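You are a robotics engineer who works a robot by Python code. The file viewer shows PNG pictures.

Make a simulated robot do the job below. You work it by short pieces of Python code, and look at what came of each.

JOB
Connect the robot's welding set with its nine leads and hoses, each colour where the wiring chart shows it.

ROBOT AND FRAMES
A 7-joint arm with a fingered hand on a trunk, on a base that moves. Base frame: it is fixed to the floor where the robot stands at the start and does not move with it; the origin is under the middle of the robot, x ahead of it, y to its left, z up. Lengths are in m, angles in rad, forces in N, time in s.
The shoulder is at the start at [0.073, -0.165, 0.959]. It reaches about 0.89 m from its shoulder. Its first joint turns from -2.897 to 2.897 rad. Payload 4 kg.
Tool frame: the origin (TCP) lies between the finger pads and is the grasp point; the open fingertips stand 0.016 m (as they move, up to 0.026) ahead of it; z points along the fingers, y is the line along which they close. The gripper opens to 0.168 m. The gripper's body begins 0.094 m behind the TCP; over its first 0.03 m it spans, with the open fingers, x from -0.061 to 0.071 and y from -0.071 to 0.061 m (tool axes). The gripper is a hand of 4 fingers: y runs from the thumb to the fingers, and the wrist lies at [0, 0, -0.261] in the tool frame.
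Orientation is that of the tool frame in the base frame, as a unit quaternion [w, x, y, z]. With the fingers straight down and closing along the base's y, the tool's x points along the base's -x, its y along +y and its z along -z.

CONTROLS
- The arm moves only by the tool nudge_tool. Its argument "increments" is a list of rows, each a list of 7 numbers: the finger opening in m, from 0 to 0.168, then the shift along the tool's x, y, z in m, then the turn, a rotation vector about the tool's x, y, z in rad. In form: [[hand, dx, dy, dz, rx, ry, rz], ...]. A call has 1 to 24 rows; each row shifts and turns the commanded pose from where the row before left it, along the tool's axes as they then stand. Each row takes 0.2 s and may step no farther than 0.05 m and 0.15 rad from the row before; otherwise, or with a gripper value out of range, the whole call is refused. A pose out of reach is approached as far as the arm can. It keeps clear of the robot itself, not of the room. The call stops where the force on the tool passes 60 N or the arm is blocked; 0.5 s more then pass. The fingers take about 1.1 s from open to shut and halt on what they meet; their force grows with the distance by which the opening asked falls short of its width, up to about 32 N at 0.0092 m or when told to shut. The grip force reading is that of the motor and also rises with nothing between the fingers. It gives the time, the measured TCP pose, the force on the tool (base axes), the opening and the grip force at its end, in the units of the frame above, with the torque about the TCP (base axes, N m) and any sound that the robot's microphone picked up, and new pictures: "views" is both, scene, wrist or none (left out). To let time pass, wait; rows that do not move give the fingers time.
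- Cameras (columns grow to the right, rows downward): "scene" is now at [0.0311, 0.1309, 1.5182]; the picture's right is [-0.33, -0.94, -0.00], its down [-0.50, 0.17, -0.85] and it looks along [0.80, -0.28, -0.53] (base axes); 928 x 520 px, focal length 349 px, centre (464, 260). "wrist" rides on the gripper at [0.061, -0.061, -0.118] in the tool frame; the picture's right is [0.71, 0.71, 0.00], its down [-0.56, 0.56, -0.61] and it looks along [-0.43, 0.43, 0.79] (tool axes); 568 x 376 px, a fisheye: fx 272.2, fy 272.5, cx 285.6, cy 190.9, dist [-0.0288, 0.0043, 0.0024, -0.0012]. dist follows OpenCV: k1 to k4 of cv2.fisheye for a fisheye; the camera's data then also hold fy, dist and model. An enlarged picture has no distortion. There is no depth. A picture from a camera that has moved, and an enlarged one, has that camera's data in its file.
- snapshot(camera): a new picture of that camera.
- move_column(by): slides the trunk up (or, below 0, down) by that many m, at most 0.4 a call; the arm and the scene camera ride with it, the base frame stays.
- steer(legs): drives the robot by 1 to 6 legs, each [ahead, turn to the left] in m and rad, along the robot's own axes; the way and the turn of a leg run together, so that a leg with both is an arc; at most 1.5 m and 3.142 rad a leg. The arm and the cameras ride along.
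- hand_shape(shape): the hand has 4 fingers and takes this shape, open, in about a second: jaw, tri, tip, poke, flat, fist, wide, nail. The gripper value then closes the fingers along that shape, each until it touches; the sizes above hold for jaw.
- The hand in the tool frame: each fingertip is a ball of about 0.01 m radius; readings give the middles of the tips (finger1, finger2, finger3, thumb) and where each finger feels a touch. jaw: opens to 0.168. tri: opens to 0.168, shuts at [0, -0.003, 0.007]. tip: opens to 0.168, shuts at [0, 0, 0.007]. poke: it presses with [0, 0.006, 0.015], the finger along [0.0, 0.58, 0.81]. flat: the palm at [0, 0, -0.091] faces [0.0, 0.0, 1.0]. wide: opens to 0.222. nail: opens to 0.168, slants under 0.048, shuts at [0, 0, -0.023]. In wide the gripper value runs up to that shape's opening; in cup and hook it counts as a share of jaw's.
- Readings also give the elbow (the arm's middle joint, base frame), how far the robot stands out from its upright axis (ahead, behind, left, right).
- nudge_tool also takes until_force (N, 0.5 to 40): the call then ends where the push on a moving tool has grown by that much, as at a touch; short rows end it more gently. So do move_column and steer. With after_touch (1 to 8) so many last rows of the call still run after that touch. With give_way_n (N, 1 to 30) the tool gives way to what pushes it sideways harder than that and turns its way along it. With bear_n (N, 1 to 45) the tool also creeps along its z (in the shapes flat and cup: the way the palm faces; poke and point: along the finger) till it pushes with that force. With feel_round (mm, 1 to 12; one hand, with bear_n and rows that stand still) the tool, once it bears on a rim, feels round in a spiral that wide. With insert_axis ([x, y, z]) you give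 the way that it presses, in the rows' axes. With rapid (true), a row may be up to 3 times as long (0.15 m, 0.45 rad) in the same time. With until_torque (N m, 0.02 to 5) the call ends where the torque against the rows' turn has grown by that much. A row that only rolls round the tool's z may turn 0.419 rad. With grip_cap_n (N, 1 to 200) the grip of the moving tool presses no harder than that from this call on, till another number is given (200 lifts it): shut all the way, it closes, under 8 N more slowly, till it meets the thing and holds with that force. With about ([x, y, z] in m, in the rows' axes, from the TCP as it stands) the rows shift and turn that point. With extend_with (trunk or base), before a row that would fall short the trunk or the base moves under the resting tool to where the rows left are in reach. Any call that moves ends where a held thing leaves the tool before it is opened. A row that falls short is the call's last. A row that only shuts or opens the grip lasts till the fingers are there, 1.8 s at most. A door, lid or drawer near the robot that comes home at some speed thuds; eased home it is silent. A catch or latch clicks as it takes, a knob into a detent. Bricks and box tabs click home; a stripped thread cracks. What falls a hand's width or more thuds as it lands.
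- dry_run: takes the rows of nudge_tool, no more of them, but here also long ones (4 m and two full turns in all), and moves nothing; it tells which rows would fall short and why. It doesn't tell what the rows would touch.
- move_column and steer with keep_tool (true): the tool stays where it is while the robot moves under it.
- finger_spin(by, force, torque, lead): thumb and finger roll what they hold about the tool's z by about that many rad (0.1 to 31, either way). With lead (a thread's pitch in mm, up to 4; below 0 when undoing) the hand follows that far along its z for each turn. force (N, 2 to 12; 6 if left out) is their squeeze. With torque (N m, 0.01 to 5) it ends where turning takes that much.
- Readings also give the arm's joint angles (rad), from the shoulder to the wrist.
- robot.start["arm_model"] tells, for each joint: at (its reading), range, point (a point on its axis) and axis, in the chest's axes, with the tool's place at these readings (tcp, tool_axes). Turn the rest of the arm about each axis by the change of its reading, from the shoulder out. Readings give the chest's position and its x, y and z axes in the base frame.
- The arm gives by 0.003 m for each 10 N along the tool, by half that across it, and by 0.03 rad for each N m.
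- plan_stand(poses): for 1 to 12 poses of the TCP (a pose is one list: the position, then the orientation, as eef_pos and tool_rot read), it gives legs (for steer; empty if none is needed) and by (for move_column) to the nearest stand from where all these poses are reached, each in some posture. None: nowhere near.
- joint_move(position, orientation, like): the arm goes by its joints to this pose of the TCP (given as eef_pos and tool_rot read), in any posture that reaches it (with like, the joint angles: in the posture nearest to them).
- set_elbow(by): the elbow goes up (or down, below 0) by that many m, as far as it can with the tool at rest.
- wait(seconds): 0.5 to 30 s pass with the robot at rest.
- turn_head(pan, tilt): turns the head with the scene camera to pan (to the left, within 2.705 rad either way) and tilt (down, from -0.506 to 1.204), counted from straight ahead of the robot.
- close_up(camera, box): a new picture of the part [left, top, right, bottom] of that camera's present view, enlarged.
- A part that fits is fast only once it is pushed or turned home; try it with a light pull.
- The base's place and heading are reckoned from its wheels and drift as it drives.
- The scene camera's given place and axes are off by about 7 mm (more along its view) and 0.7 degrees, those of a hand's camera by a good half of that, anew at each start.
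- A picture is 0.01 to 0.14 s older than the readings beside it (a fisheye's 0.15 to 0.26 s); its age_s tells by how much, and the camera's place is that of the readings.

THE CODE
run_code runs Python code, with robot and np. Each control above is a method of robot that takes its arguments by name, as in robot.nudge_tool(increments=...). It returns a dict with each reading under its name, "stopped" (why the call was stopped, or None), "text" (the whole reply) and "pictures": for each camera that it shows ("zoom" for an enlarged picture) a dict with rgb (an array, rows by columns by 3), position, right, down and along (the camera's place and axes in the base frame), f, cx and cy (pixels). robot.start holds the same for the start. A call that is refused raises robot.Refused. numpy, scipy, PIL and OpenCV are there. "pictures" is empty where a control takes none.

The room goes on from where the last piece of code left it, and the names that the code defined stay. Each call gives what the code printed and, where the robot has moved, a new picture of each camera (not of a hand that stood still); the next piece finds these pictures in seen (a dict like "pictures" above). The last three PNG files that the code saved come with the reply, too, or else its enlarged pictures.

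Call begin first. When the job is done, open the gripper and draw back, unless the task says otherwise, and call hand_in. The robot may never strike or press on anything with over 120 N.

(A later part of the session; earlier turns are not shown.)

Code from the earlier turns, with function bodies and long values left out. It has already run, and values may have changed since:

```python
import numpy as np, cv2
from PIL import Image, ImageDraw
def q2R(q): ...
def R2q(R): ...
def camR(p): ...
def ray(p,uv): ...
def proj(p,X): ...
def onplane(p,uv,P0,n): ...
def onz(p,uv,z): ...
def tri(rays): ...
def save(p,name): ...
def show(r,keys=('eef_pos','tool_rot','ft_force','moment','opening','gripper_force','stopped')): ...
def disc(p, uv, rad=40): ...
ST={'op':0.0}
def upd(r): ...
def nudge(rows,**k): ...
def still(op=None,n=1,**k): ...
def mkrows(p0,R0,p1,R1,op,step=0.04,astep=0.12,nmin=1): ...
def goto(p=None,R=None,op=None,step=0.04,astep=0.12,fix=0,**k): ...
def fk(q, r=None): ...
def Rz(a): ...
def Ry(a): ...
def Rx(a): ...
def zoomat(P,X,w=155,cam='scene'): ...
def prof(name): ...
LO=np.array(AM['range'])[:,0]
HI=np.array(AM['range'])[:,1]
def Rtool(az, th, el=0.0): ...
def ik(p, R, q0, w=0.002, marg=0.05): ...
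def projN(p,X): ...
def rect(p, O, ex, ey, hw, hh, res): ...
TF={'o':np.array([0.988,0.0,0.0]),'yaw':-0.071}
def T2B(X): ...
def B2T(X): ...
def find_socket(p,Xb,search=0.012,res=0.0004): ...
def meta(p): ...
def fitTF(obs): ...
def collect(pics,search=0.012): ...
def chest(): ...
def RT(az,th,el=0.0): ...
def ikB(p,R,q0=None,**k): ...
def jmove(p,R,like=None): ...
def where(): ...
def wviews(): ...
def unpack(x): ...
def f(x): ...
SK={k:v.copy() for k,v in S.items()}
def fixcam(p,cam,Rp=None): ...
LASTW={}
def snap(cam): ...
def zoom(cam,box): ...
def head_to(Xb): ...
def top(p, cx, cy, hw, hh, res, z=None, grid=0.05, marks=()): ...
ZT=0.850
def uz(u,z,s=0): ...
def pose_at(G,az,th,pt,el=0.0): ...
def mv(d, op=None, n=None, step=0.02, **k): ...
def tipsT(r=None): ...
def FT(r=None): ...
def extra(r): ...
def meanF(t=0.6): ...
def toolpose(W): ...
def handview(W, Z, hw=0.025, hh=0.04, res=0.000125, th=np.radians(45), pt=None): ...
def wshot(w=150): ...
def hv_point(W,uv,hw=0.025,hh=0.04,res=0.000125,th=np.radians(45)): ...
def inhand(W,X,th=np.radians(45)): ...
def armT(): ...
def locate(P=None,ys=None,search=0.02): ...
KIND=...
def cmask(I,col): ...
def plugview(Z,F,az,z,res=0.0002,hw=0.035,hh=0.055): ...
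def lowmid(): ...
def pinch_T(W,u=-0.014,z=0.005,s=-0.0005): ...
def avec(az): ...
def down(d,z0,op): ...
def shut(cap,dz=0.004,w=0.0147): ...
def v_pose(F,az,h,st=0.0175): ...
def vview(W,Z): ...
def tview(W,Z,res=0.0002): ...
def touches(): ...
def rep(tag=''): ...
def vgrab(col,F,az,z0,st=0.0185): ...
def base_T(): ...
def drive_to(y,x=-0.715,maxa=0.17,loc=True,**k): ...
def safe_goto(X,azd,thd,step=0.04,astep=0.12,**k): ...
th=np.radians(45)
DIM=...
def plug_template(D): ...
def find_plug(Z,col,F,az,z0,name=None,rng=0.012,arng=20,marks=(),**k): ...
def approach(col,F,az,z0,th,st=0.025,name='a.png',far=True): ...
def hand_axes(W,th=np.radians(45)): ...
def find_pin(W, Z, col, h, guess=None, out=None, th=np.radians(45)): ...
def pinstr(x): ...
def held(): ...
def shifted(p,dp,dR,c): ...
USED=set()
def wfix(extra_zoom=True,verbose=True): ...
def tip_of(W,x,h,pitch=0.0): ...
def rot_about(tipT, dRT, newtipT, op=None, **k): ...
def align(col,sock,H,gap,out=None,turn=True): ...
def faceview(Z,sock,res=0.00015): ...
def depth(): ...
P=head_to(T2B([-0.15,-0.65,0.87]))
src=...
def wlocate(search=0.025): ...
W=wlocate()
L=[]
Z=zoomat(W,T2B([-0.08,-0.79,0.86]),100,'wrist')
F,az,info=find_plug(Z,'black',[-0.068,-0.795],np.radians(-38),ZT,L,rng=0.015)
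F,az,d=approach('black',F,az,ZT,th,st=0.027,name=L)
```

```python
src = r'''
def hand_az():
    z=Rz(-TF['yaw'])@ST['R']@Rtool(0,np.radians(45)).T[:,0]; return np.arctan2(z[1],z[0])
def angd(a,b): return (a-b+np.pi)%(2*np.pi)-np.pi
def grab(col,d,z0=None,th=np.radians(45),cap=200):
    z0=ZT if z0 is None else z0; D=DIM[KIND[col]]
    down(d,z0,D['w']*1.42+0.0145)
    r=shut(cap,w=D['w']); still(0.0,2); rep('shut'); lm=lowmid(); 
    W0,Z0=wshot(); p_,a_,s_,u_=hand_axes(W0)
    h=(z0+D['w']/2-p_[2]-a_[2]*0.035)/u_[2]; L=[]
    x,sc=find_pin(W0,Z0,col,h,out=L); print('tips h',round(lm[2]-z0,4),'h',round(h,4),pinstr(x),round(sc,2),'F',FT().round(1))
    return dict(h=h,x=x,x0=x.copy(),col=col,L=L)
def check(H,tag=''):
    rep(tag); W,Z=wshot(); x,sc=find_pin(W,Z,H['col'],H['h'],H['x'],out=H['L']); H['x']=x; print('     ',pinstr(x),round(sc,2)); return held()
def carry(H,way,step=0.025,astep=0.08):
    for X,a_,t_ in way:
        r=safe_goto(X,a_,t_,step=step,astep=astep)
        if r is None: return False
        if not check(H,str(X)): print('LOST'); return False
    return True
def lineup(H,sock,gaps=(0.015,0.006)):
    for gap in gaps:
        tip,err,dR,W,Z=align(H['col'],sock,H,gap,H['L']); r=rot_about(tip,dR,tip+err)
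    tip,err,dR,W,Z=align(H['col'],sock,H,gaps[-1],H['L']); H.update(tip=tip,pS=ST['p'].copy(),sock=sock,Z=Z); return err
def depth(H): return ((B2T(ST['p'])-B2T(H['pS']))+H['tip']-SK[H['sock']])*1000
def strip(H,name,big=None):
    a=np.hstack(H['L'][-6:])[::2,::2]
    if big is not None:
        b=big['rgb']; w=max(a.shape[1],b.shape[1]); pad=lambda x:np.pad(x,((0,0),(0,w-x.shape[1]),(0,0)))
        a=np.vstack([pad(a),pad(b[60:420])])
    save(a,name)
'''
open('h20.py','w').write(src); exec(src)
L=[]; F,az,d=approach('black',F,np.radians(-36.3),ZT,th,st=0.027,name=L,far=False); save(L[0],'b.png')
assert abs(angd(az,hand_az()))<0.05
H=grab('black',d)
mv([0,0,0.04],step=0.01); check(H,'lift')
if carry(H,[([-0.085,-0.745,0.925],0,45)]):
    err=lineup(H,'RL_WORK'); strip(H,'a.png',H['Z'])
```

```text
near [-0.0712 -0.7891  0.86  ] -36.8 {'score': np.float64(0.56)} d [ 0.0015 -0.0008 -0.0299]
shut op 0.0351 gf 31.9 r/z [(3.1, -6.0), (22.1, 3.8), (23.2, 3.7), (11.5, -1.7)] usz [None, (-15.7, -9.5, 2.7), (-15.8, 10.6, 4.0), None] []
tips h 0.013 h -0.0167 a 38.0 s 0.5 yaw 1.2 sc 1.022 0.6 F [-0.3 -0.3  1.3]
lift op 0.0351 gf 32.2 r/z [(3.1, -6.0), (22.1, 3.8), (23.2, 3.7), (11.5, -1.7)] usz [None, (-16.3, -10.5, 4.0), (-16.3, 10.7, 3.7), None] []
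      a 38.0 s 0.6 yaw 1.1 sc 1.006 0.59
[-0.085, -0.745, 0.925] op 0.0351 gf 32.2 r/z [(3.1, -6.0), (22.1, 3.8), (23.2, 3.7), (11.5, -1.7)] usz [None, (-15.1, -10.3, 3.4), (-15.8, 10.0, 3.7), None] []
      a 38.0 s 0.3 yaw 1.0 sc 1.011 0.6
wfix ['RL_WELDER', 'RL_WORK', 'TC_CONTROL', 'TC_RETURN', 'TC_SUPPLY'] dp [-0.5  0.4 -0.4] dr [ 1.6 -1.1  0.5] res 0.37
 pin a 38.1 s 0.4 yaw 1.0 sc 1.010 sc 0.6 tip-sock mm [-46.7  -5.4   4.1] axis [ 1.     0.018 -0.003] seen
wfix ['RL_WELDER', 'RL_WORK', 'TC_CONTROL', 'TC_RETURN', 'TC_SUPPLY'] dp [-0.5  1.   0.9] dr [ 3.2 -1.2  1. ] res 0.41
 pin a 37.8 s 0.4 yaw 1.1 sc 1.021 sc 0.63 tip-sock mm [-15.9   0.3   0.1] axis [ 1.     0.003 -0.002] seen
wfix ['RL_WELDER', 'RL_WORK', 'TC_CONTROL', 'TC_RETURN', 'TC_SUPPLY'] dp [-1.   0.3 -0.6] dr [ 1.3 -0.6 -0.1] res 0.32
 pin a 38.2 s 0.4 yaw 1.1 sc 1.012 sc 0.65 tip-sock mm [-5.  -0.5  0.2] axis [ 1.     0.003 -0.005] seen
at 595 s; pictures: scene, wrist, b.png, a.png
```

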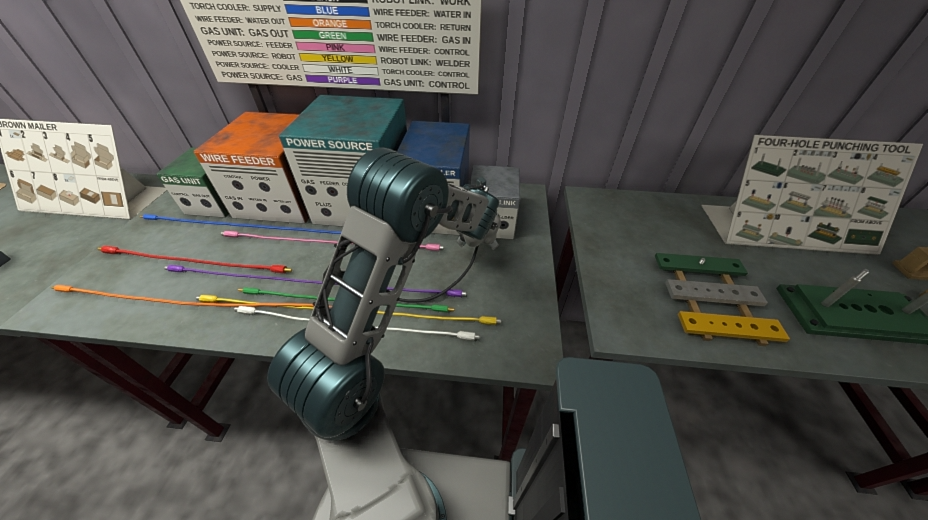

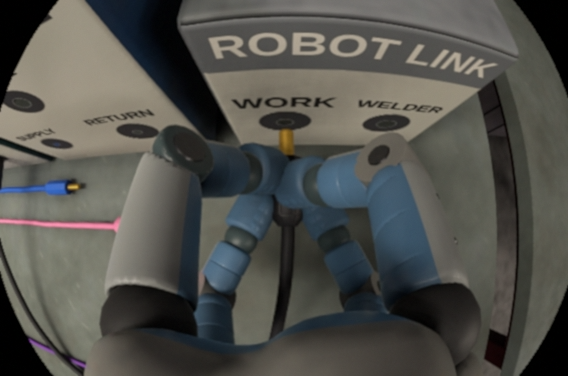

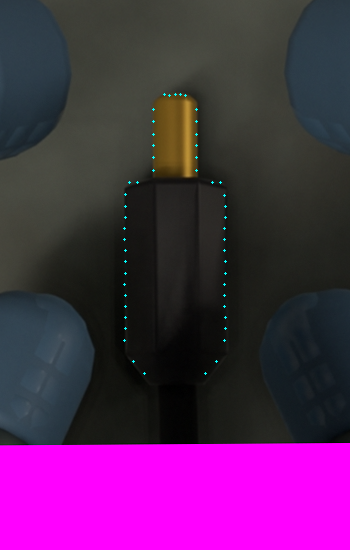

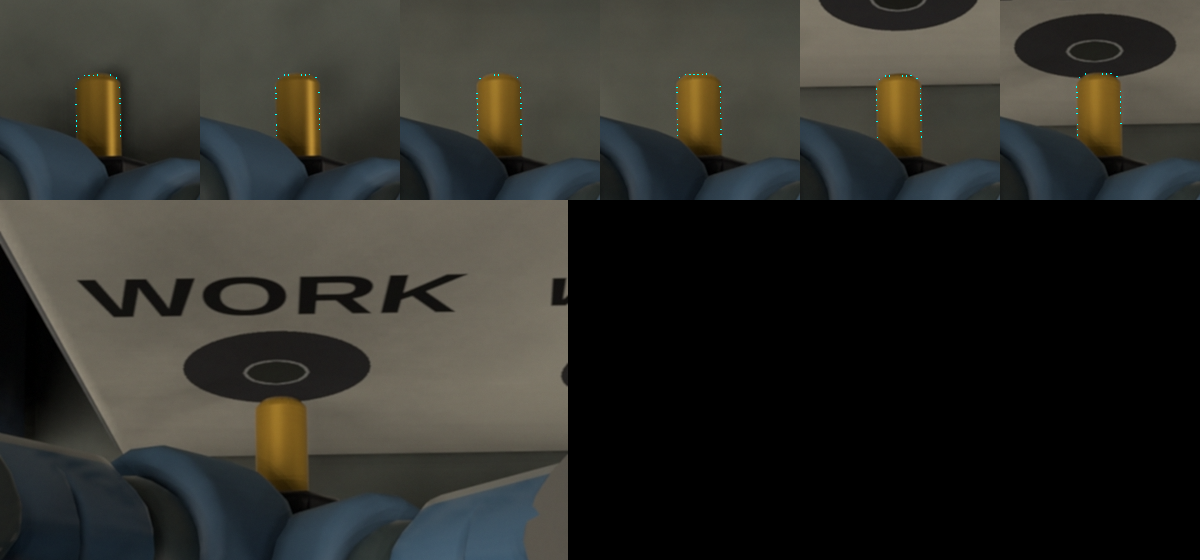

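```python
src = r'''
def sounds(r): return [l for l in extra(r) if l.startswith('heard')]
def enter(H,err,fl=5):
    mv([0,err[1]+0.0002,err[2]],n=1)
    D=DIM[KIND[H['col']]]; L=-H['tip'][0]+0.009; n=min(24,int(L/0.001))
    r=mv([L,0,0],n=n,until_force=fl); dd=depth(H); F_=meanF(0.5); print('enter',dd.round(1),F_.round(1),sounds(r))
    H['snap']=bool(sounds(r)); return dd[0]
def home(H,fmax=26):
    pin=DIM[KIND[H['col']]]['pin']*1000
    for i in range(16):
        if H.get('snap'): break
        r=nudge([[0.0,*(ST['R'].T@Rz(TF['yaw'])@[0.0015,0,0]),0,0,0]]*2+[[0.0]+[0]*6]*3); F_=Rz(-TF['yaw'])@np.array(r['mean force']); dd=depth(H)
        print('  ',dd.round(1),F_.round(1),sounds(r),[round(float(np.hypot(*x[:2]))*1000,1) for x in r['fingertips'][1:3]])
        if any('snap' in s or 'click' in s for s in sounds(r)): H['snap']=True
        if F_[0]<-fmax or dd[0]>pin+5 or not held() or max(abs(F_[1]),abs(F_[2]))>12: break
    return H.get('snap')
def relax(H,pull=3.0):
    for i in range(9):
        F_=meanF(0.5); dd=depth(H)
        if F_[0]>pull or dd[0]<DIM[KIND[H['col']]]['pin']*1000-6: break
        mv([max(-0.006,min(-0.001,(F_[0]-pull-1)/2600)),0.0004*np.sign(F_[1])*(abs(F_[1])>2),0.0005*np.sign(F_[2])*(abs(F_[2])>2)],n=2)
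    print('pull',dd.round(1),F_.round(1)); return F_[0]>pull
def release(H,back=(-0.035,0,0.03)):
    op=DIM[KIND[H['col']]]['w']*1.42+0.011; Rl=ST['R'].T@Rz(TF['yaw'])
    r=nudge([[op,*(Rl@[-0.005,0,0]),0,0,0],[op,*(Rl@[-0.008,0,0]),0,0,0],[op,*(Rl@[-0.006,0,0.003]),0,0,0],[op+0.004,*(Rl@[-0.006,0,0.004]),0,0,0]]); rep('open')
    if r['stopped'] or 'stopped in row' in r['text']: r=mv([-0.008,0,0.004],op=op+0.004,n=2); rep('open2')
    r=mv(back,n=3); print(sounds(r),FT().round(1)); still(n=1); W,Z=wshot(); USED.add(H['sock']); return Z
'''
open('h21.py','w').write(src); exec(src)
if enter(H,err)>3 and home(H) and relax(H):
    Z=release(H); save(Z,'a.png')
```

```text
enter [ 5.3  0.6 -1.2] [-3.5  0.6  0.5] []
   [ 9.4 -0.   0.1] [-6.4  0.9  1.2] [] [22.1, 23.2]
   [12.2 -0.1  0.1] [-4.9  0.1  1. ] [] [22.1, 23.2]
   [12.8  0.  -0.4] [-9.7 -0.1  1.4] [] [22.1, 23.2]
   [14.5  0.4  0.3] [-13.7  -0.4   1.9] [] [22.1, 23.2]
   [15.   0.1  0.3] [-16.4   0.9   2. ] [] [22.1, 23.2]
   [19.4  1.1 -0.5] [-13.9   0.2   1.9] ['heard: snap'] [22.1, 23.2]
pull [19.2  0.3  1. ] [ 4.3 -1.3  0. ]
open op 0.0424 gf 0.1 r/z [(30.8, 6.1), (31.4, 6.7), (31.4, 6.8), (30.9, 6.6)] usz [] []
[] [ 0.3 -0.1  0.1]
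at 617 s; pictures: scene, wrist, a.png
```

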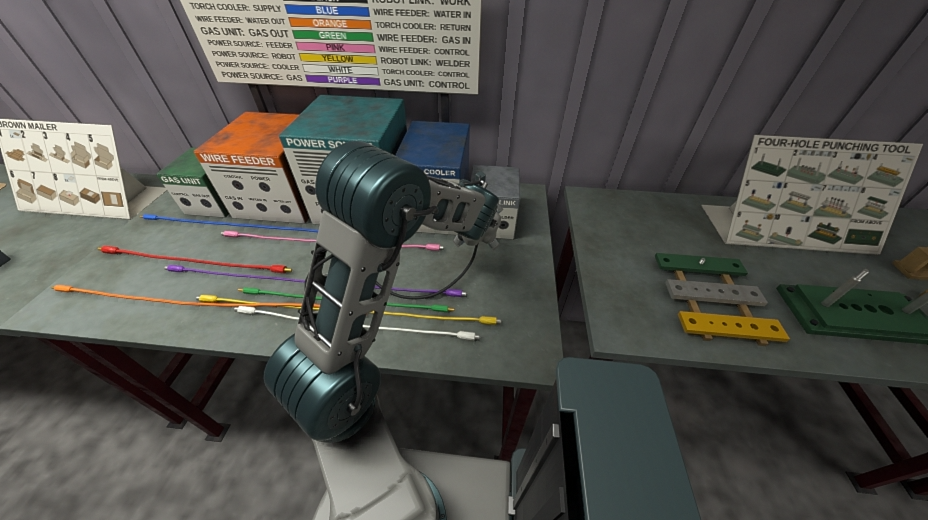

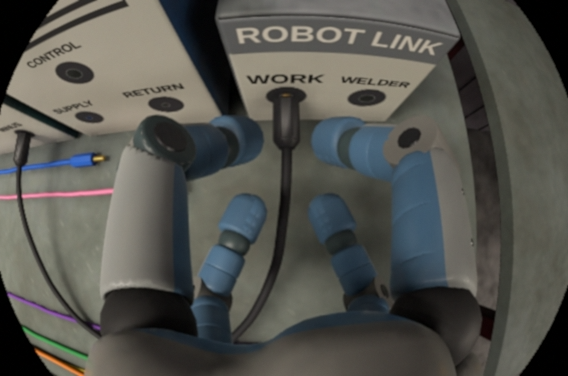

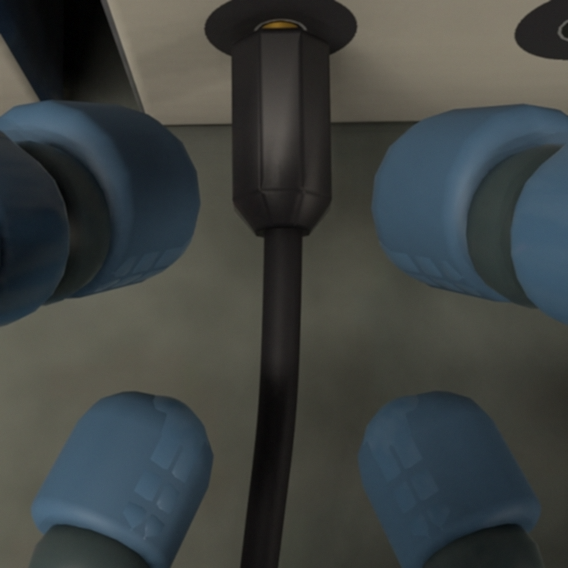

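```python
src = r'''
def seat_view(col,sock,out):
    W,_,ks=wfix(verbose=False); D=DIM[KIND[col]]; S=SK[sock]
    W0=LASTW['wrist']; u,v=proj(W,T2B(S-[0.018,0,0])); Z=zoom('wrist',[u-60,max(v-40,0),u+60,max(v-40,0)+80])
    Z=shifted(Z,W['position']-W0['position'],camR(W)@camR(W0).T,W0['position'])
    Rt=Rz(TF['yaw']); res=0.0001
    I=rect(Z,T2B(S+[-0.018,0,D['w']/2]),-Rt[:,1],-Rt[:,0],0.018,0.028,res)
    I=np.clip(255*(I/255.)**0.6,0,255).astype(np.uint8)
    im=Image.fromarray(I); dr=ImageDraw.Draw(im)
    for x in (0,-0.0335):
        v=(0.028-(x+0.018))/res; dr.line([(0,v),(120,v)],fill=(0,255,255)); dr.line([(240,v),(360,v)],fill=(0,255,255))
    for k in range(1,6): v=(0.028-(-k*0.001+0.018))/res; dr.line([(100,v),(120,v)],fill=(255,255,0))
    dr.text((3,3),sock,fill=(255,255,0)); out.append(np.array(im)); return ks
'''
open('h22.py','w').write(src); exec(src)
USED.discard('RL_WORK')
L=[]; print(seat_view('black','RL_WORK',L)); save(L[0],'a.png')
```

```text
{'TC_SUPPLY', 'RL_WORK', 'RL_WELDER', 'TC_CONTROL', 'TC_RETURN'}
at 617 s; pictures: a.png
```

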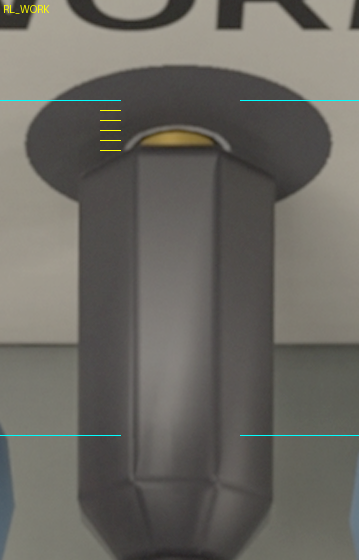

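```python
src = r'''
def reseat(col,sock,fmax=22,x0=-0.066):
    S=SK[sock]; th=np.radians(45); pt=uz(-0.012,0.006,-0.0005)
    p,R=pose_at(S+[x0,0,0.022],0.0,th,pt); goto(p,R,op=0.036); still(n=1)
    W,_,ks=wfix(verbose=False); p_,R_=toolpose(W); d=S+[x0,0,0.0]-B2T(p_+R_@pt); print('d',d)
    mv(d,step=0.008); still(0.016,3); rep('closed')
    H=dict(pS=ST['p'].copy(),tip=S+[x0+0.0,0,0],sock=sock,col=col)
    r=mv([0.024,0,0],n=16,until_force=3); print('touch',depth(H).round(1),sounds(r)); rep()
    for i in range(12):
        r=nudge([[0.016,*(ST['R'].T@Rz(TF['yaw'])@[0.0015,0,0]),0,0,0]]*2+[[0.016]+[0]*6]*3); F_=Rz(-TF['yaw'])@np.array(r['mean force'])
        print('  ',depth(H).round(1),F_.round(1),sounds(r),r['gripper_force'],[round(float(np.hypot(*x[:2]))*1000,1) for x in r['fingertips']])
        if F_[0]<-fmax or depth(H)[0]>-36 or max(abs(F_[1]),abs(F_[2]))>10: break
    mv([F_[0]/2200,0,0],op=0.016,step=0.004); print(meanF(0.5).round(1)); r=still(0.036,2); print(FT().round(1),sounds(r))
    mv([-0.02,0,0.004],n=2); mv([-0.015,0,0.033],op=0.042,n=2); still(n=1)
'''
open('h23.py','w').write(src); exec(src)
reseat('black','RL_WORK'); seat_view('black','RL_WORK',L); save(np.hstack(L),'a.png')
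```

```text
d [ 0.0015  0.0002 -0.0213]
closed op 0.016 gf 0.1 r/z [(17.6, 6.1), (17.8, 7.8), (18.9, 7.5), (16.9, 7.6)] usz [] []
touch [-56.5   0.6  -0.8] []
 op 0.016 gf 0.0 r/z [(16.7, 6.8), (17.8, 7.8), (17.8, 6.7), (18.6, 7.3)] usz [] ["stopped in row 8: the force on the tool changed by as much as was asked; the commanded pose now lies on the row's line, as far along as the tool got"]
   [-56.7   1.1  -3. ] [-3.9 -0.5  0.3] [] 0.1 [16.7, 17.8, 16.6, 18.6]
   [-52.8   1.4  -1.9] [-4.6 -0.6 -0.4] [] 0.0 [16.7, 17.8, 18.4, 18.6]
   [-48.7   0.9  -3.3] [-5.1 -0.6  0.1] [] 0.1 [16.7, 17.5, 17.9, 18.6]
   [-48.5   1.7  -5.3] [-9.  -0.3  0.1] [] 0.0 [16.7, 16.7, 17.4, 18.6]
   [-46.    0.7  -3.4] [-10.6  -0.3   0.3] [] 0.1 [16.7, 17.6, 17.9, 18.6]
   [-45.3   0.8  -2.9] [-14.3  -0.3   0.1] [] 0.1 [16.7, 17.6, 18.7, 18.6]
   [-43.8   0.6  -2.4] [-15.9  -0.2   0.5] [] 0.0 [16.7, 17.6, 18.2, 18.6]
   [-42.7   0.3  -4. ] [-17.1   0.2   1.1] [] 0.0 [16.7, 17.6, 18.2, 18.6]
   [-42.1   0.1  -4. ] [-24.1  -0.3   1.9] [] 0.1 [16.7, 17.6, 18.2, 18.6]
[-6.6 -0.3 -0.6]
[0.8 0.3 1. ] []
at 639 s; pictures: scene, wrist, a.png
```

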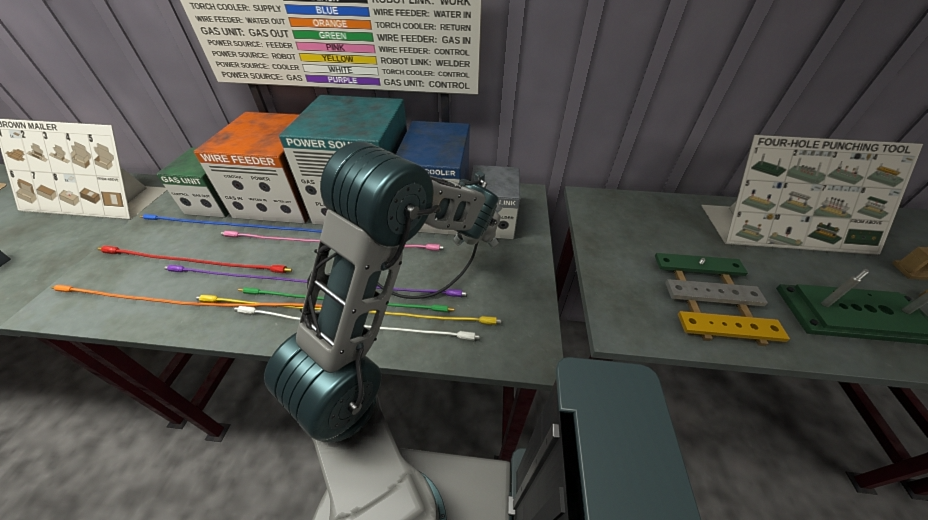

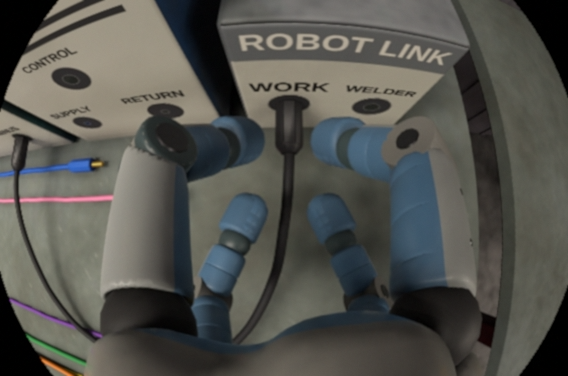

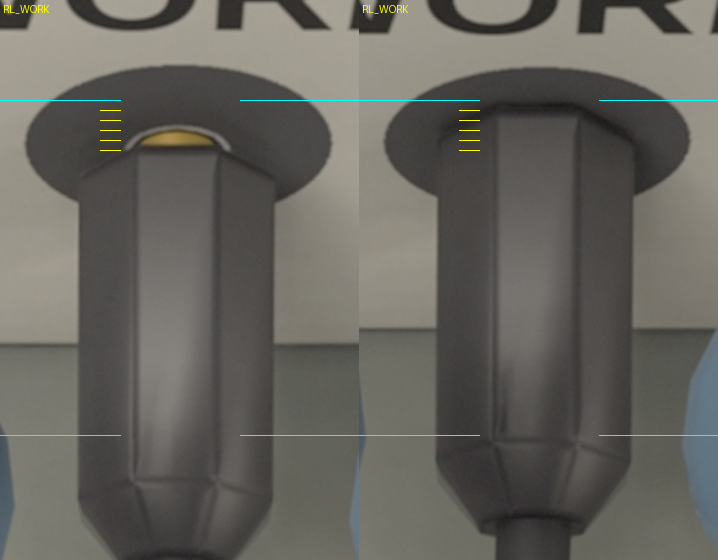

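```python
USED.add('RL_WORK')
src = r'''
def home(H,fmax=26,fseat=19):
    pin=DIM[KIND[H['col']]]['pin']*1000
    for i in range(18):
        r=nudge([[0.0,*(ST['R'].T@Rz(TF['yaw'])@[0.0015,0,0]),0,0,0]]*2+[[0.0]+[0]*6]*3); F_=Rz(-TF['yaw'])@np.array(r['mean force']); dd=depth(H)
        print('  ',dd.round(1),F_.round(1),sounds(r),[round(float(np.hypot(*x[:2]))*1000,1) for x in r['fingertips'][1:3]])
        if any('snap' in s or 'click' in s for s in sounds(r)): H['snap']=True
        if H.get('snap') and F_[0]<-fseat: break
        if F_[0]<-fmax or dd[0]>pin+6 or not held() or max(abs(F_[1]),abs(F_[2]))>12: break
    return H.get('snap')
def relax(H,pull=2.0):
    for i in range(9):
        F_=meanF(0.5); dd=depth(H)
        if F_[0]>pull or dd[0]<DIM[KIND[H['col']]]['pin']*1000-6: break
        mv([max(-0.006,min(-0.0008,(F_[0]-pull-0.5)/2800)),0.0004*np.sign(F_[1])*(abs(F_[1])>2),0.0005*np.sign(F_[2])*(abs(F_[2])>2)],n=2)
    print('pull',dd.round(1),F_.round(1)); ok=F_[0]>pull
    mv([max(F_[0],0)/2500,0,0],n=1); return ok
def release(H,back=(-0.035,0,0.03)):
    op=DIM[KIND[H['col']]]['w']*1.42+0.011; Rl=ST['R'].T@Rz(TF['yaw'])
    r=still(0.0,2,grip_cap_n=2); f1=FT().round(1)
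    r=mv([-0.006,0,0],op=op-0.003,n=2); f2=FT().round(1)
    r=mv([-0.010,0,0.002],op=op,n=2); r=mv([-0.008,0,0.005],op=op+0.004,n=2,grip_cap_n=200); print('release',f1,f2,FT().round(1),sounds(r))
    r=mv(back,n=3); still(n=1); out=[]; seat_view(H['col'],H['sock'],out); USED.add(H['sock']); return out[0]
def ik_margin(X,azd,thd,by,bx=-0.715,cz=1.093,j1s=(-0.6,0.3,1.2,1.8)):
    Rc=Rz(np.pi/2); p=Rc.T@(np.array(X)-[bx,by,cz]); R=Rc.T@Rtool(np.radians(azd),np.radians(thd)); best=None
    for j1 in j1s:
        q0=np.array([j1,np.arctan2(-p[1],p[0]-0.06)-j1,0.6,1.6,0,0.4,np.clip(2.3-np.radians(azd)*0.6,-2.8,2.8)])
        q,e=ik(p,R,q0,marg=0.02); m=np.minimum(q-LO,HI-q).min()
        if e<0.005 and q[0]<2.0 and (best is None or m>best[1]): best=(q.round(2),round(m,2))
    return best
'''
open('h24.py','w').write(src); exec(src)
r=safe_goto([-0.22,-0.7,1.08],0,45)
for by in (-0.1,0.0,0.1,0.2):
    print(by,ik_margin([-0.195,-0.21,0.88],-90,45,by),ik_margin([-0.02,-0.282,0.92],0,45,by))
```

```text
-0.1 (array([0.27, 1.47, 1.19, 0.9 , 0.99, 0.59, 2.98]), np.float64(0.02)) (array([ 1.46,  0.84,  0.73,  1.58, -0.5 ,  0.17,  1.88]), np.float64(0.97))
0.0 (array([0.48, 1.46, 1.15, 0.95, 0.85, 0.5 , 2.93]), np.float64(0.07)) (array([ 1.65,  0.77,  0.9 ,  1.26, -0.6 ,  0.33,  1.9 ]), np.float64(0.87))
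0.1 (array([0.73, 1.38, 1.19, 0.86, 0.75, 0.47, 2.82]), np.float64(0.18)) (array([ 2.  ,  0.47,  1.13,  0.82, -0.69,  0.51,  2.01]), np.float64(0.78))
0.2 (array([1.07, 1.18, 1.24, 0.75, 0.66, 0.48, 2.72]), np.float64(0.28)) None
at 640 s; pictures: scene, wrist
```

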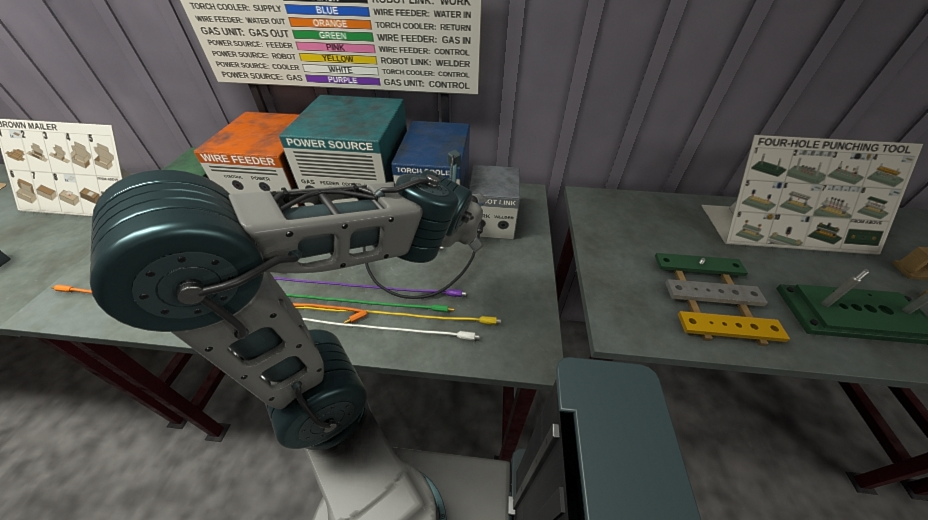

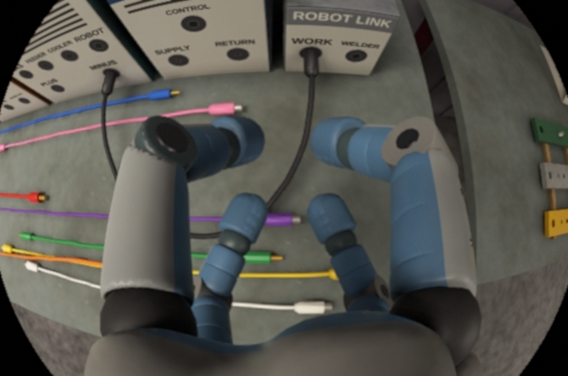

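```python
src = r'''
def reloc():
    W=wlocate(0.028); return W
def hover(F,az,like=None,th=np.radians(45),h=0.10,op=0.06):
    p,R=pose_at(np.array([F[0],F[1],ZT+h])-0.025*avec(az),az,th,uz(-0.015,0.005))
    still(op,1)
    if like is not None:
        q,e=ikB(p,R,like,marg=0.04); print('ik',q.round(2),round(e,4)); r=jmove(p,R,q)
    else: r=goto(p,R)
    still(n=1); where(); return r
'''
open('h25.py','w').write(src); exec(src)
drive_to(0.04,loc=False); reloc()
r=safe_goto([-0.2,-0.1,1.06],-45,45)
F=np.array([-0.195,-0.232,0.86]); az=np.radians(-91)
hover(F,az,[0.55,1.45,1.0,1.0,0.85,0.5,2.9])
L=[]; F,az,d=approach('red',F,az,ZT,th,st=0.027,name=L); where(); save(L[0],'a.png')
```

```text
wlocate 32 14 rms 0.00088 shift [-0.0007  0.009   0.    ] 0.003 base (array([-0.7112,  0.0432]), np.float64(1.5639785919435607))
ik [0.65 1.36 0.97 0.98 0.88 0.58 2.77] 0.0
tcp T [-0.1941 -0.2153  0.9639] zaxis [-0.011 -0.705 -0.71 ] q [0.616, 1.398, 1.011, 0.941, 0.867, 0.581, 2.773] F [ 0.3 -0.2  0.8] op 0.0593 0.0 chestT [-0.711  0.04   1.103]
far [-0.1985 -0.2377  0.86  ] -92.0 {'score': np.float64(1.0)}
near [-0.1987 -0.2384  0.86  ] -92.0 {'score': np.float64(1.01)} d [ 0.0022  0.0002 -0.0311]
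tcp T [-0.2003 -0.219   0.9061] zaxis [-0.033 -0.703 -0.711] q [0.59, 1.438, 1.162, 0.871, 0.846, 0.532, 2.84] F [-0.3 -1.1  0.4] op 0.052 0.1 chestT [-0.709  0.041  1.104]
at 654 s; pictures: scene, wrist, a.png
```

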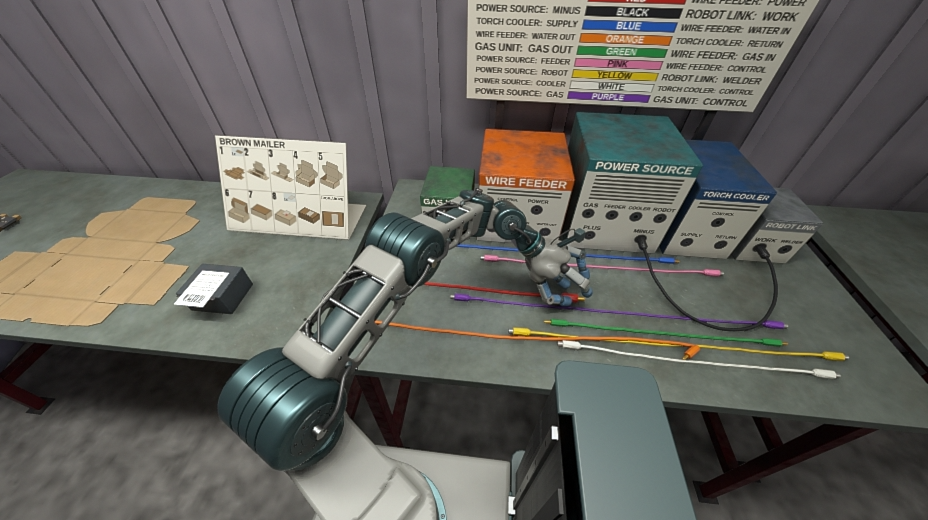

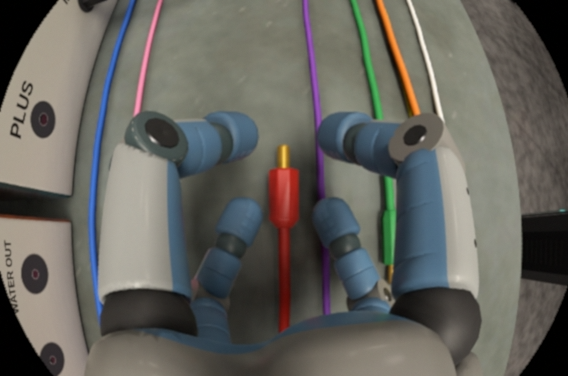

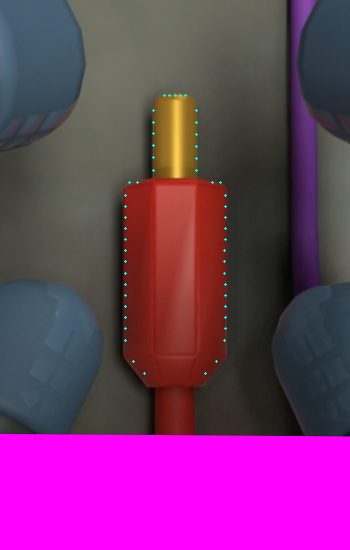

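```python
down(d,ZT,0.040); print(tipsT()[1:3,2]-ZT,meanF()); rep()
W,Z=wshot(); save(Z,'a.png')
```

```text
[0.0123 0.0114] [ 0.2167 -0.6699  1.45  ]
 op 0.0394 gf 0.0 r/z [(29.5, 7.0), (29.0, 7.0), (28.9, 6.9), (29.3, 7.5)] usz [None, (-25.4, -18.0, 18.0), (-25.4, 16.9, 18.0), None] []
at 659 s; pictures: scene, wrist, a.png
```

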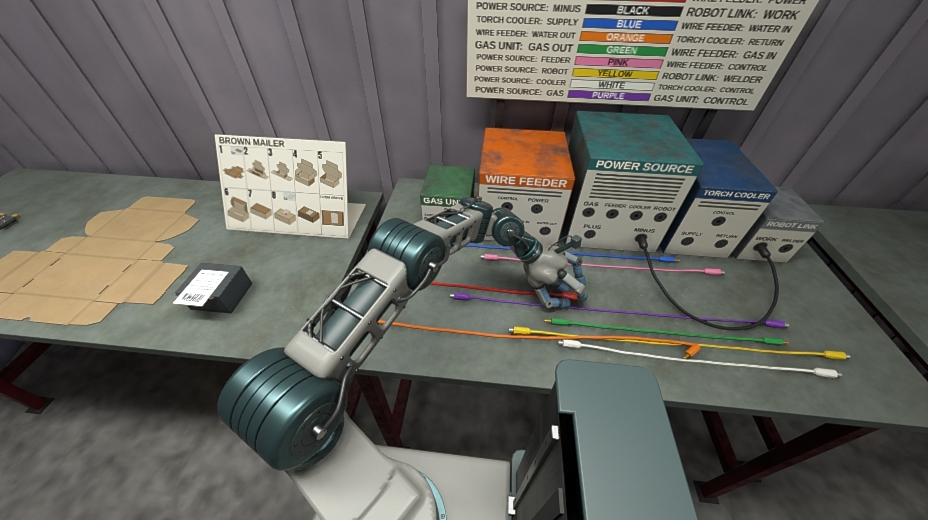

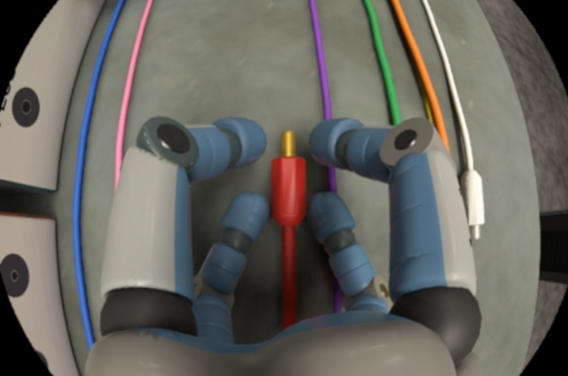

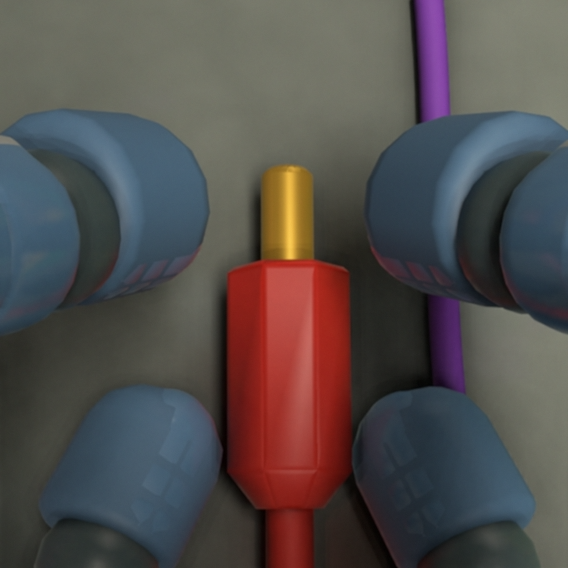

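```python
src = r'''
def grab(col,d=None,z0=None,th=np.radians(45),cap=200):
    z0=ZT if z0 is None else z0; D=DIM[KIND[col]]
    if d is not None: down(d,z0,D['w']*1.42+0.0125); print('down',(tipsT()[1:3,2]-z0).round(4))
    r=shut(cap,w=D['w']); still(0.0,2); rep('shut'); lm=lowmid(); 
    W0,Z0=wshot(); p_,a_,s_,u_=hand_axes(W0)
    h=(z0+D['w']/2-p_[2]-a_[2]*0.035)/u_[2]; L=[]
    x,sc=find_pin(W0,Z0,col,h,out=L); print('tips h',round(lm[2]-z0,4),'h',round(h,4),pinstr(x),round(sc,2),'F',FT().round(1))
    return dict(h=h,x=x,x0=x.copy(),col=col,L=L)
'''
open('h26.py','w').write(src); exec(src)
H=grab('red'); mv([0,0,0.05],step=0.0125); check(H,'lift')
if carry(H,[([-0.17,-0.25,0.97],-45,50),([-0.085,-0.282,0.925],0,45)]):
    where(); err=lineup(H,'PS_PLUS'); strip(H,'a.png',H['Z'])
```

```text
shut op 0.0083 gf 32.0 r/z [(9.4, 6.3), (24.2, 6.7), (20.9, 6.0), (7.4, 5.4)] usz [None, (-17.0, -11.5, 5.8), (-14.7, 8.9, 5.2), None] []
tips h 0.0127 h -0.0172 a 39.2 s -3.5 yaw -3.7 sc 0.997 0.66 F [ 0.7 -0.   3.1]
lift op 0.0083 gf 32.4 r/z [(9.4, 6.3), (24.7, 5.4), (20.0, 5.8), (7.4, 5.4)] usz [None, (-17.0, -11.0, 5.5), (-15.0, 8.9, 5.6), None] []
      a 38.9 s -4.0 yaw -2.9 sc 0.977 0.63
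[-0.17, -0.25, 0.97] op 0.0084 gf 32.0 r/z [(9.4, 6.3), (24.7, 5.4), (20.0, 5.8), (4.9, 6.6)] usz [None, (-17.0, -11.8, 5.5), (-14.5, 9.7, 5.1), None] []
      a 38.6 s -4.3 yaw -2.8 sc 0.979 0.61
[-0.085, -0.282, 0.925] op 0.0084 gf 31.7 r/z [(9.4, 6.3), (24.3, 6.3), (20.0, 5.8), (4.9, 6.6)] usz [None, (-16.9, -11.2, 6.0), (-15.4, 9.3, 6.2), None] []
      a 38.6 s -4.7 yaw -4.1 sc 0.949 0.74
tcp T [-0.0832 -0.2817  0.9231] zaxis [ 0.705 -0.001 -0.709] q [1.246, 1.419, 1.253, 0.621, -0.883, 0.618, 2.023] F [-0.1  1.  -0.1] op 0.0084 31.7 chestT [-0.711  0.042  1.104]
wfix ['PS_COOLER', 'PS_FEEDER', 'PS_GAS', 'PS_PLUS', 'PS_ROBOT', 'TC_SUPPLY', 'WF_POWER', 'WF_WATERIN', 'WF_WATEROUT'] dp [-0.1  4.2  0.5] dr [ 1.  -5.9 -1.3] res 0.34
 pin a 38.5 s -4.8 yaw -4.2 sc 0.959 sc 0.72 tip-sock mm [-44.4  -1.5   3.8] axis [ 0.997 -0.077  0.003] seen
wfix ['PS_COOLER', 'PS_FEEDER', 'PS_GAS', 'PS_PLUS', 'PS_ROBOT', 'TC_SUPPLY', 'WF_GASIN', 'WF_POWER', 'WF_WATERIN', 'WF_WATEROUT'] dp [-0.3  2.9 -1.2] dr [ 1.7 -3.   0.2] res 0.32
 pin a 38.5 s -4.8 yaw -4.4 sc 0.982 sc 0.63 tip-sock mm [-16.3  -0.8  -0. ] axis [ 1.     0.001 -0.001] seen
wfix ['PS_COOLER', 'PS_FEEDER', 'PS_GAS', 'PS_PLUS', 'TC_SUPPLY', 'WF_GASIN', 'WF_POWER', 'WF_WATERIN', 'WF_WATEROUT'] dp [-1.3  4.7  0.1] dr [ 0.7 -4.4  1. ] res 0.35
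 pin a 38.5 s -4.7 yaw -4.3 sc 0.978 sc 0.63 tip-sock mm [-5.4  1.9 -0. ] axis [ 1.     0.003 -0.   ] seen
at 674 s; pictures: scene, wrist, a.png
```

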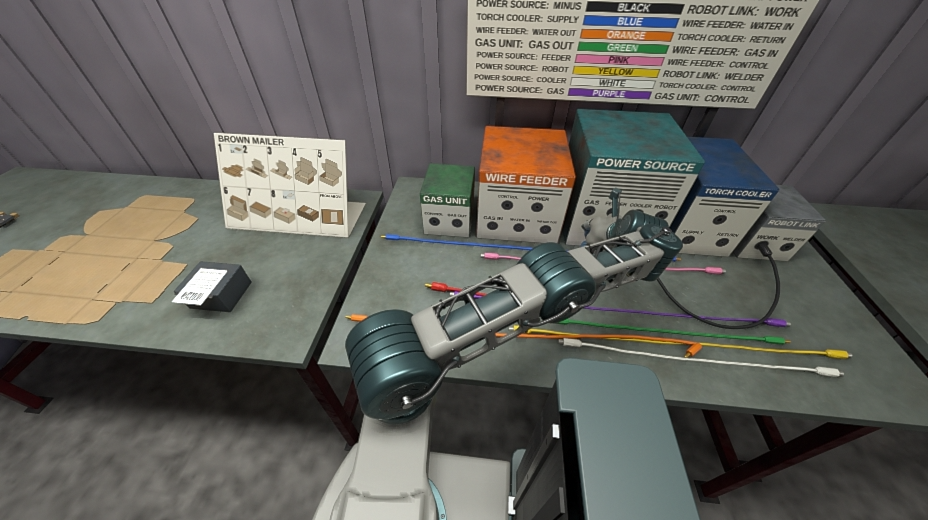

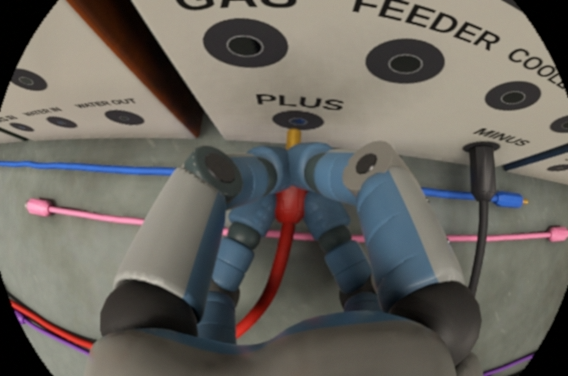

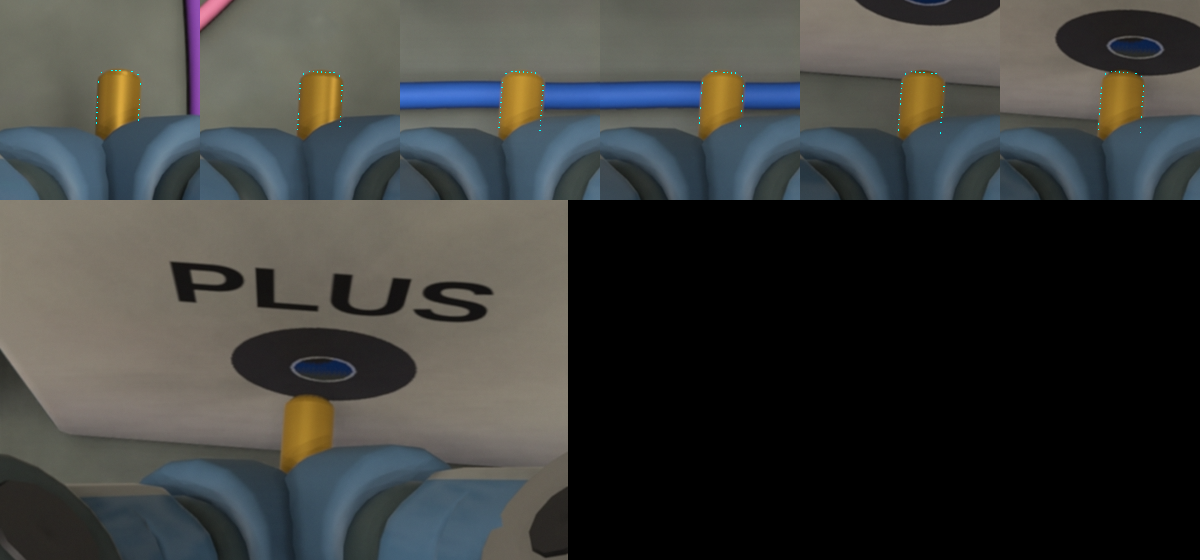

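```python
err2=err+[0,0,0.0017]; H['tip']=H['tip']+[0.0006,0,-0.0017]
dd=enter(H,err2); W,Z=wshot(); save(Z,'b.png')
if dd>3 and home(H) and relax(H):
    save(release(H),'a.png')
```

```text
enter [-0.2 -0.7  0.6] [-0.8  1.   0.2] []
at 677 s; pictures: scene, wrist, b.png
```

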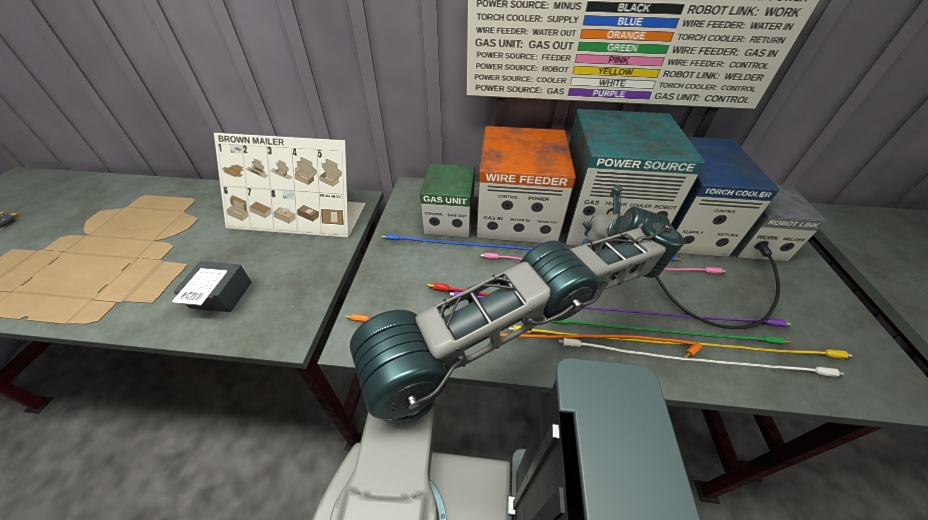

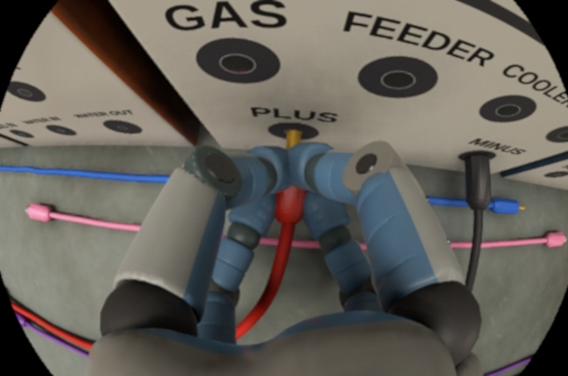

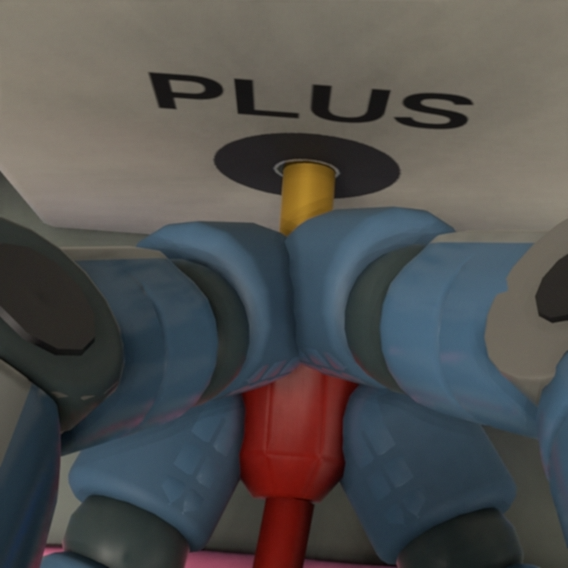

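```python
src = r'''
def stepin(H,d=0.002,dy=0,dz=0):
    r=nudge([[0.0,*(ST['R'].T@Rz(TF['yaw'])@[d/2,dy/2,dz/2]),0,0,0]]*2+[[0.0]+[0]*6]*3); F_=Rz(-TF['yaw'])@np.array(r['mean force']); dd=depth(H)
    print('  ',dd.round(1),F_.round(1),sounds(r),[round(float(np.hypot(*x[:2]))*1000,1) for x in r['fingertips'][1:3]],r['gripper_force'])
    if any('snap' in s or 'click' in s for s in sounds(r)): H['snap']=True
    return dd,F_
def feel_in(H,fmax=8):
    for i in range(6):
        dd,F_=stepin(H)
        if dd[0]>4: return True
        if F_[0]<-fmax: return False
    return False
'''
open('h27.py','w').write(src); exec(src)
ok=feel_in(H); W,Z=wshot(); save(Z,'b.png')
```

```text
[ 1.  -0.3  1.7] [-3.9  1.4  0.7] [] [23.6, 20.6] 32.2
   [ 4.4 -0.8  1.6] [-1.   0.7  1.7] [] [23.6, 20.6] 31.7
at 680 s; pictures: scene, wrist, b.png
```

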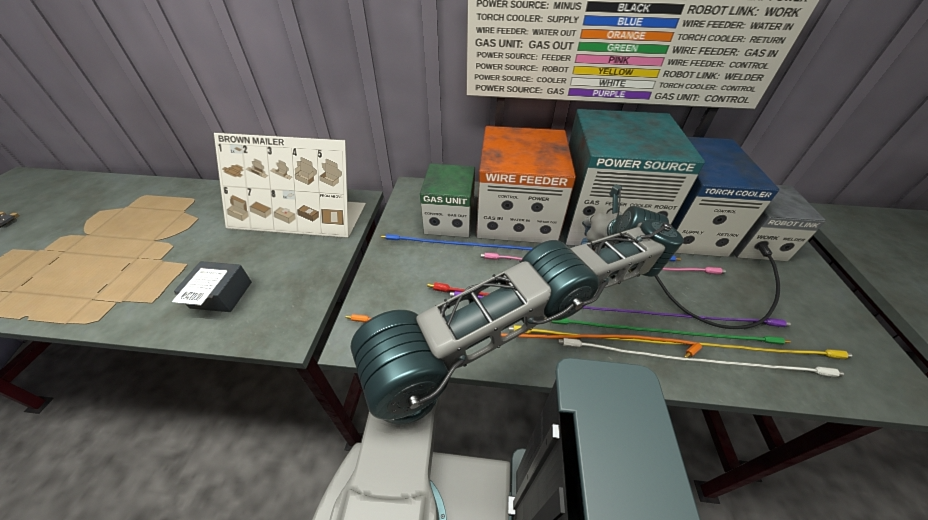

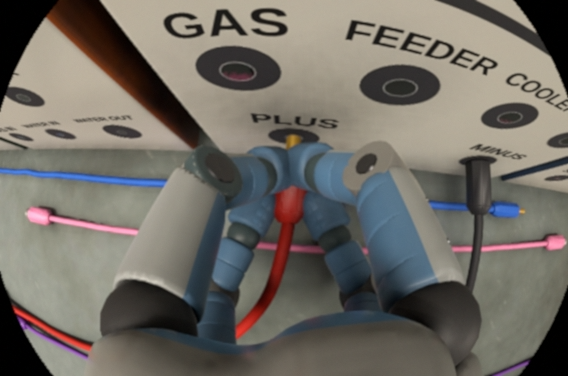

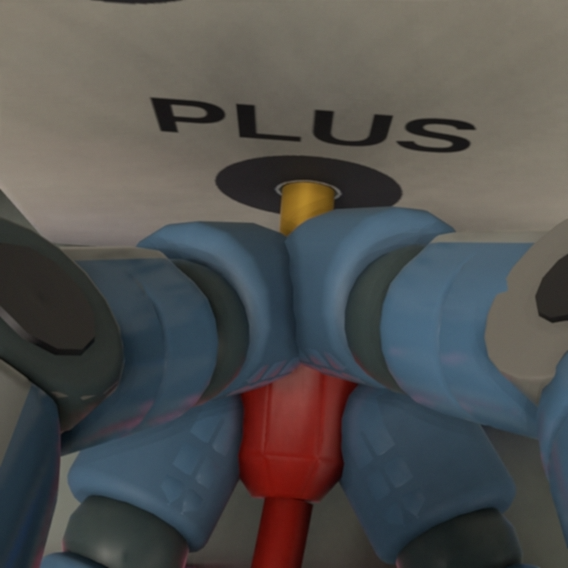

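```python
if home(H) and relax(H):
    save(release(H),'a.png')
else:
    rep(); W,Z=wshot(); save(Z,'b.png')
```

```text
[ 5.3 -1.1  1.5] [-5.8  2.6  2.3] [] [23.6, 20.6]
   [ 7.9 -1.4  1.8] [-4.6  2.1  1.8] [] [23.6, 20.6]
   [10.7 -1.1  0.6] [-6.7  1.9  2. ] [] [23.6, 20.6]
   [11.1 -1.5  0.6] [-10.2   3.1   2.4] [] [23.6, 20.6]
   [11.6 -0.7  1.2] [-15.7   4.    2.3] [] [23.6, 22.0]
   [12.  -1.3  1. ] [-20.6   5.6   1.9] [] [23.6, 21.7]
   [12.6 -1.5  1. ] [-25.6   7.9   2.6] [] [23.6, 21.7]
   [14.3 -1.4  2.4] [-31.1   9.7   2.2] [] [23.6, 21.7]
 op 0.0095 gf 31.8 r/z [(9.4, 6.3), (23.6, 4.8), (21.7, 6.2), (4.9, 6.6)] usz [None, (-16.1, -10.3, 5.3), (-14.7, 8.9, 5.6), None] []
at 691 s; pictures: scene, wrist, b.png
```

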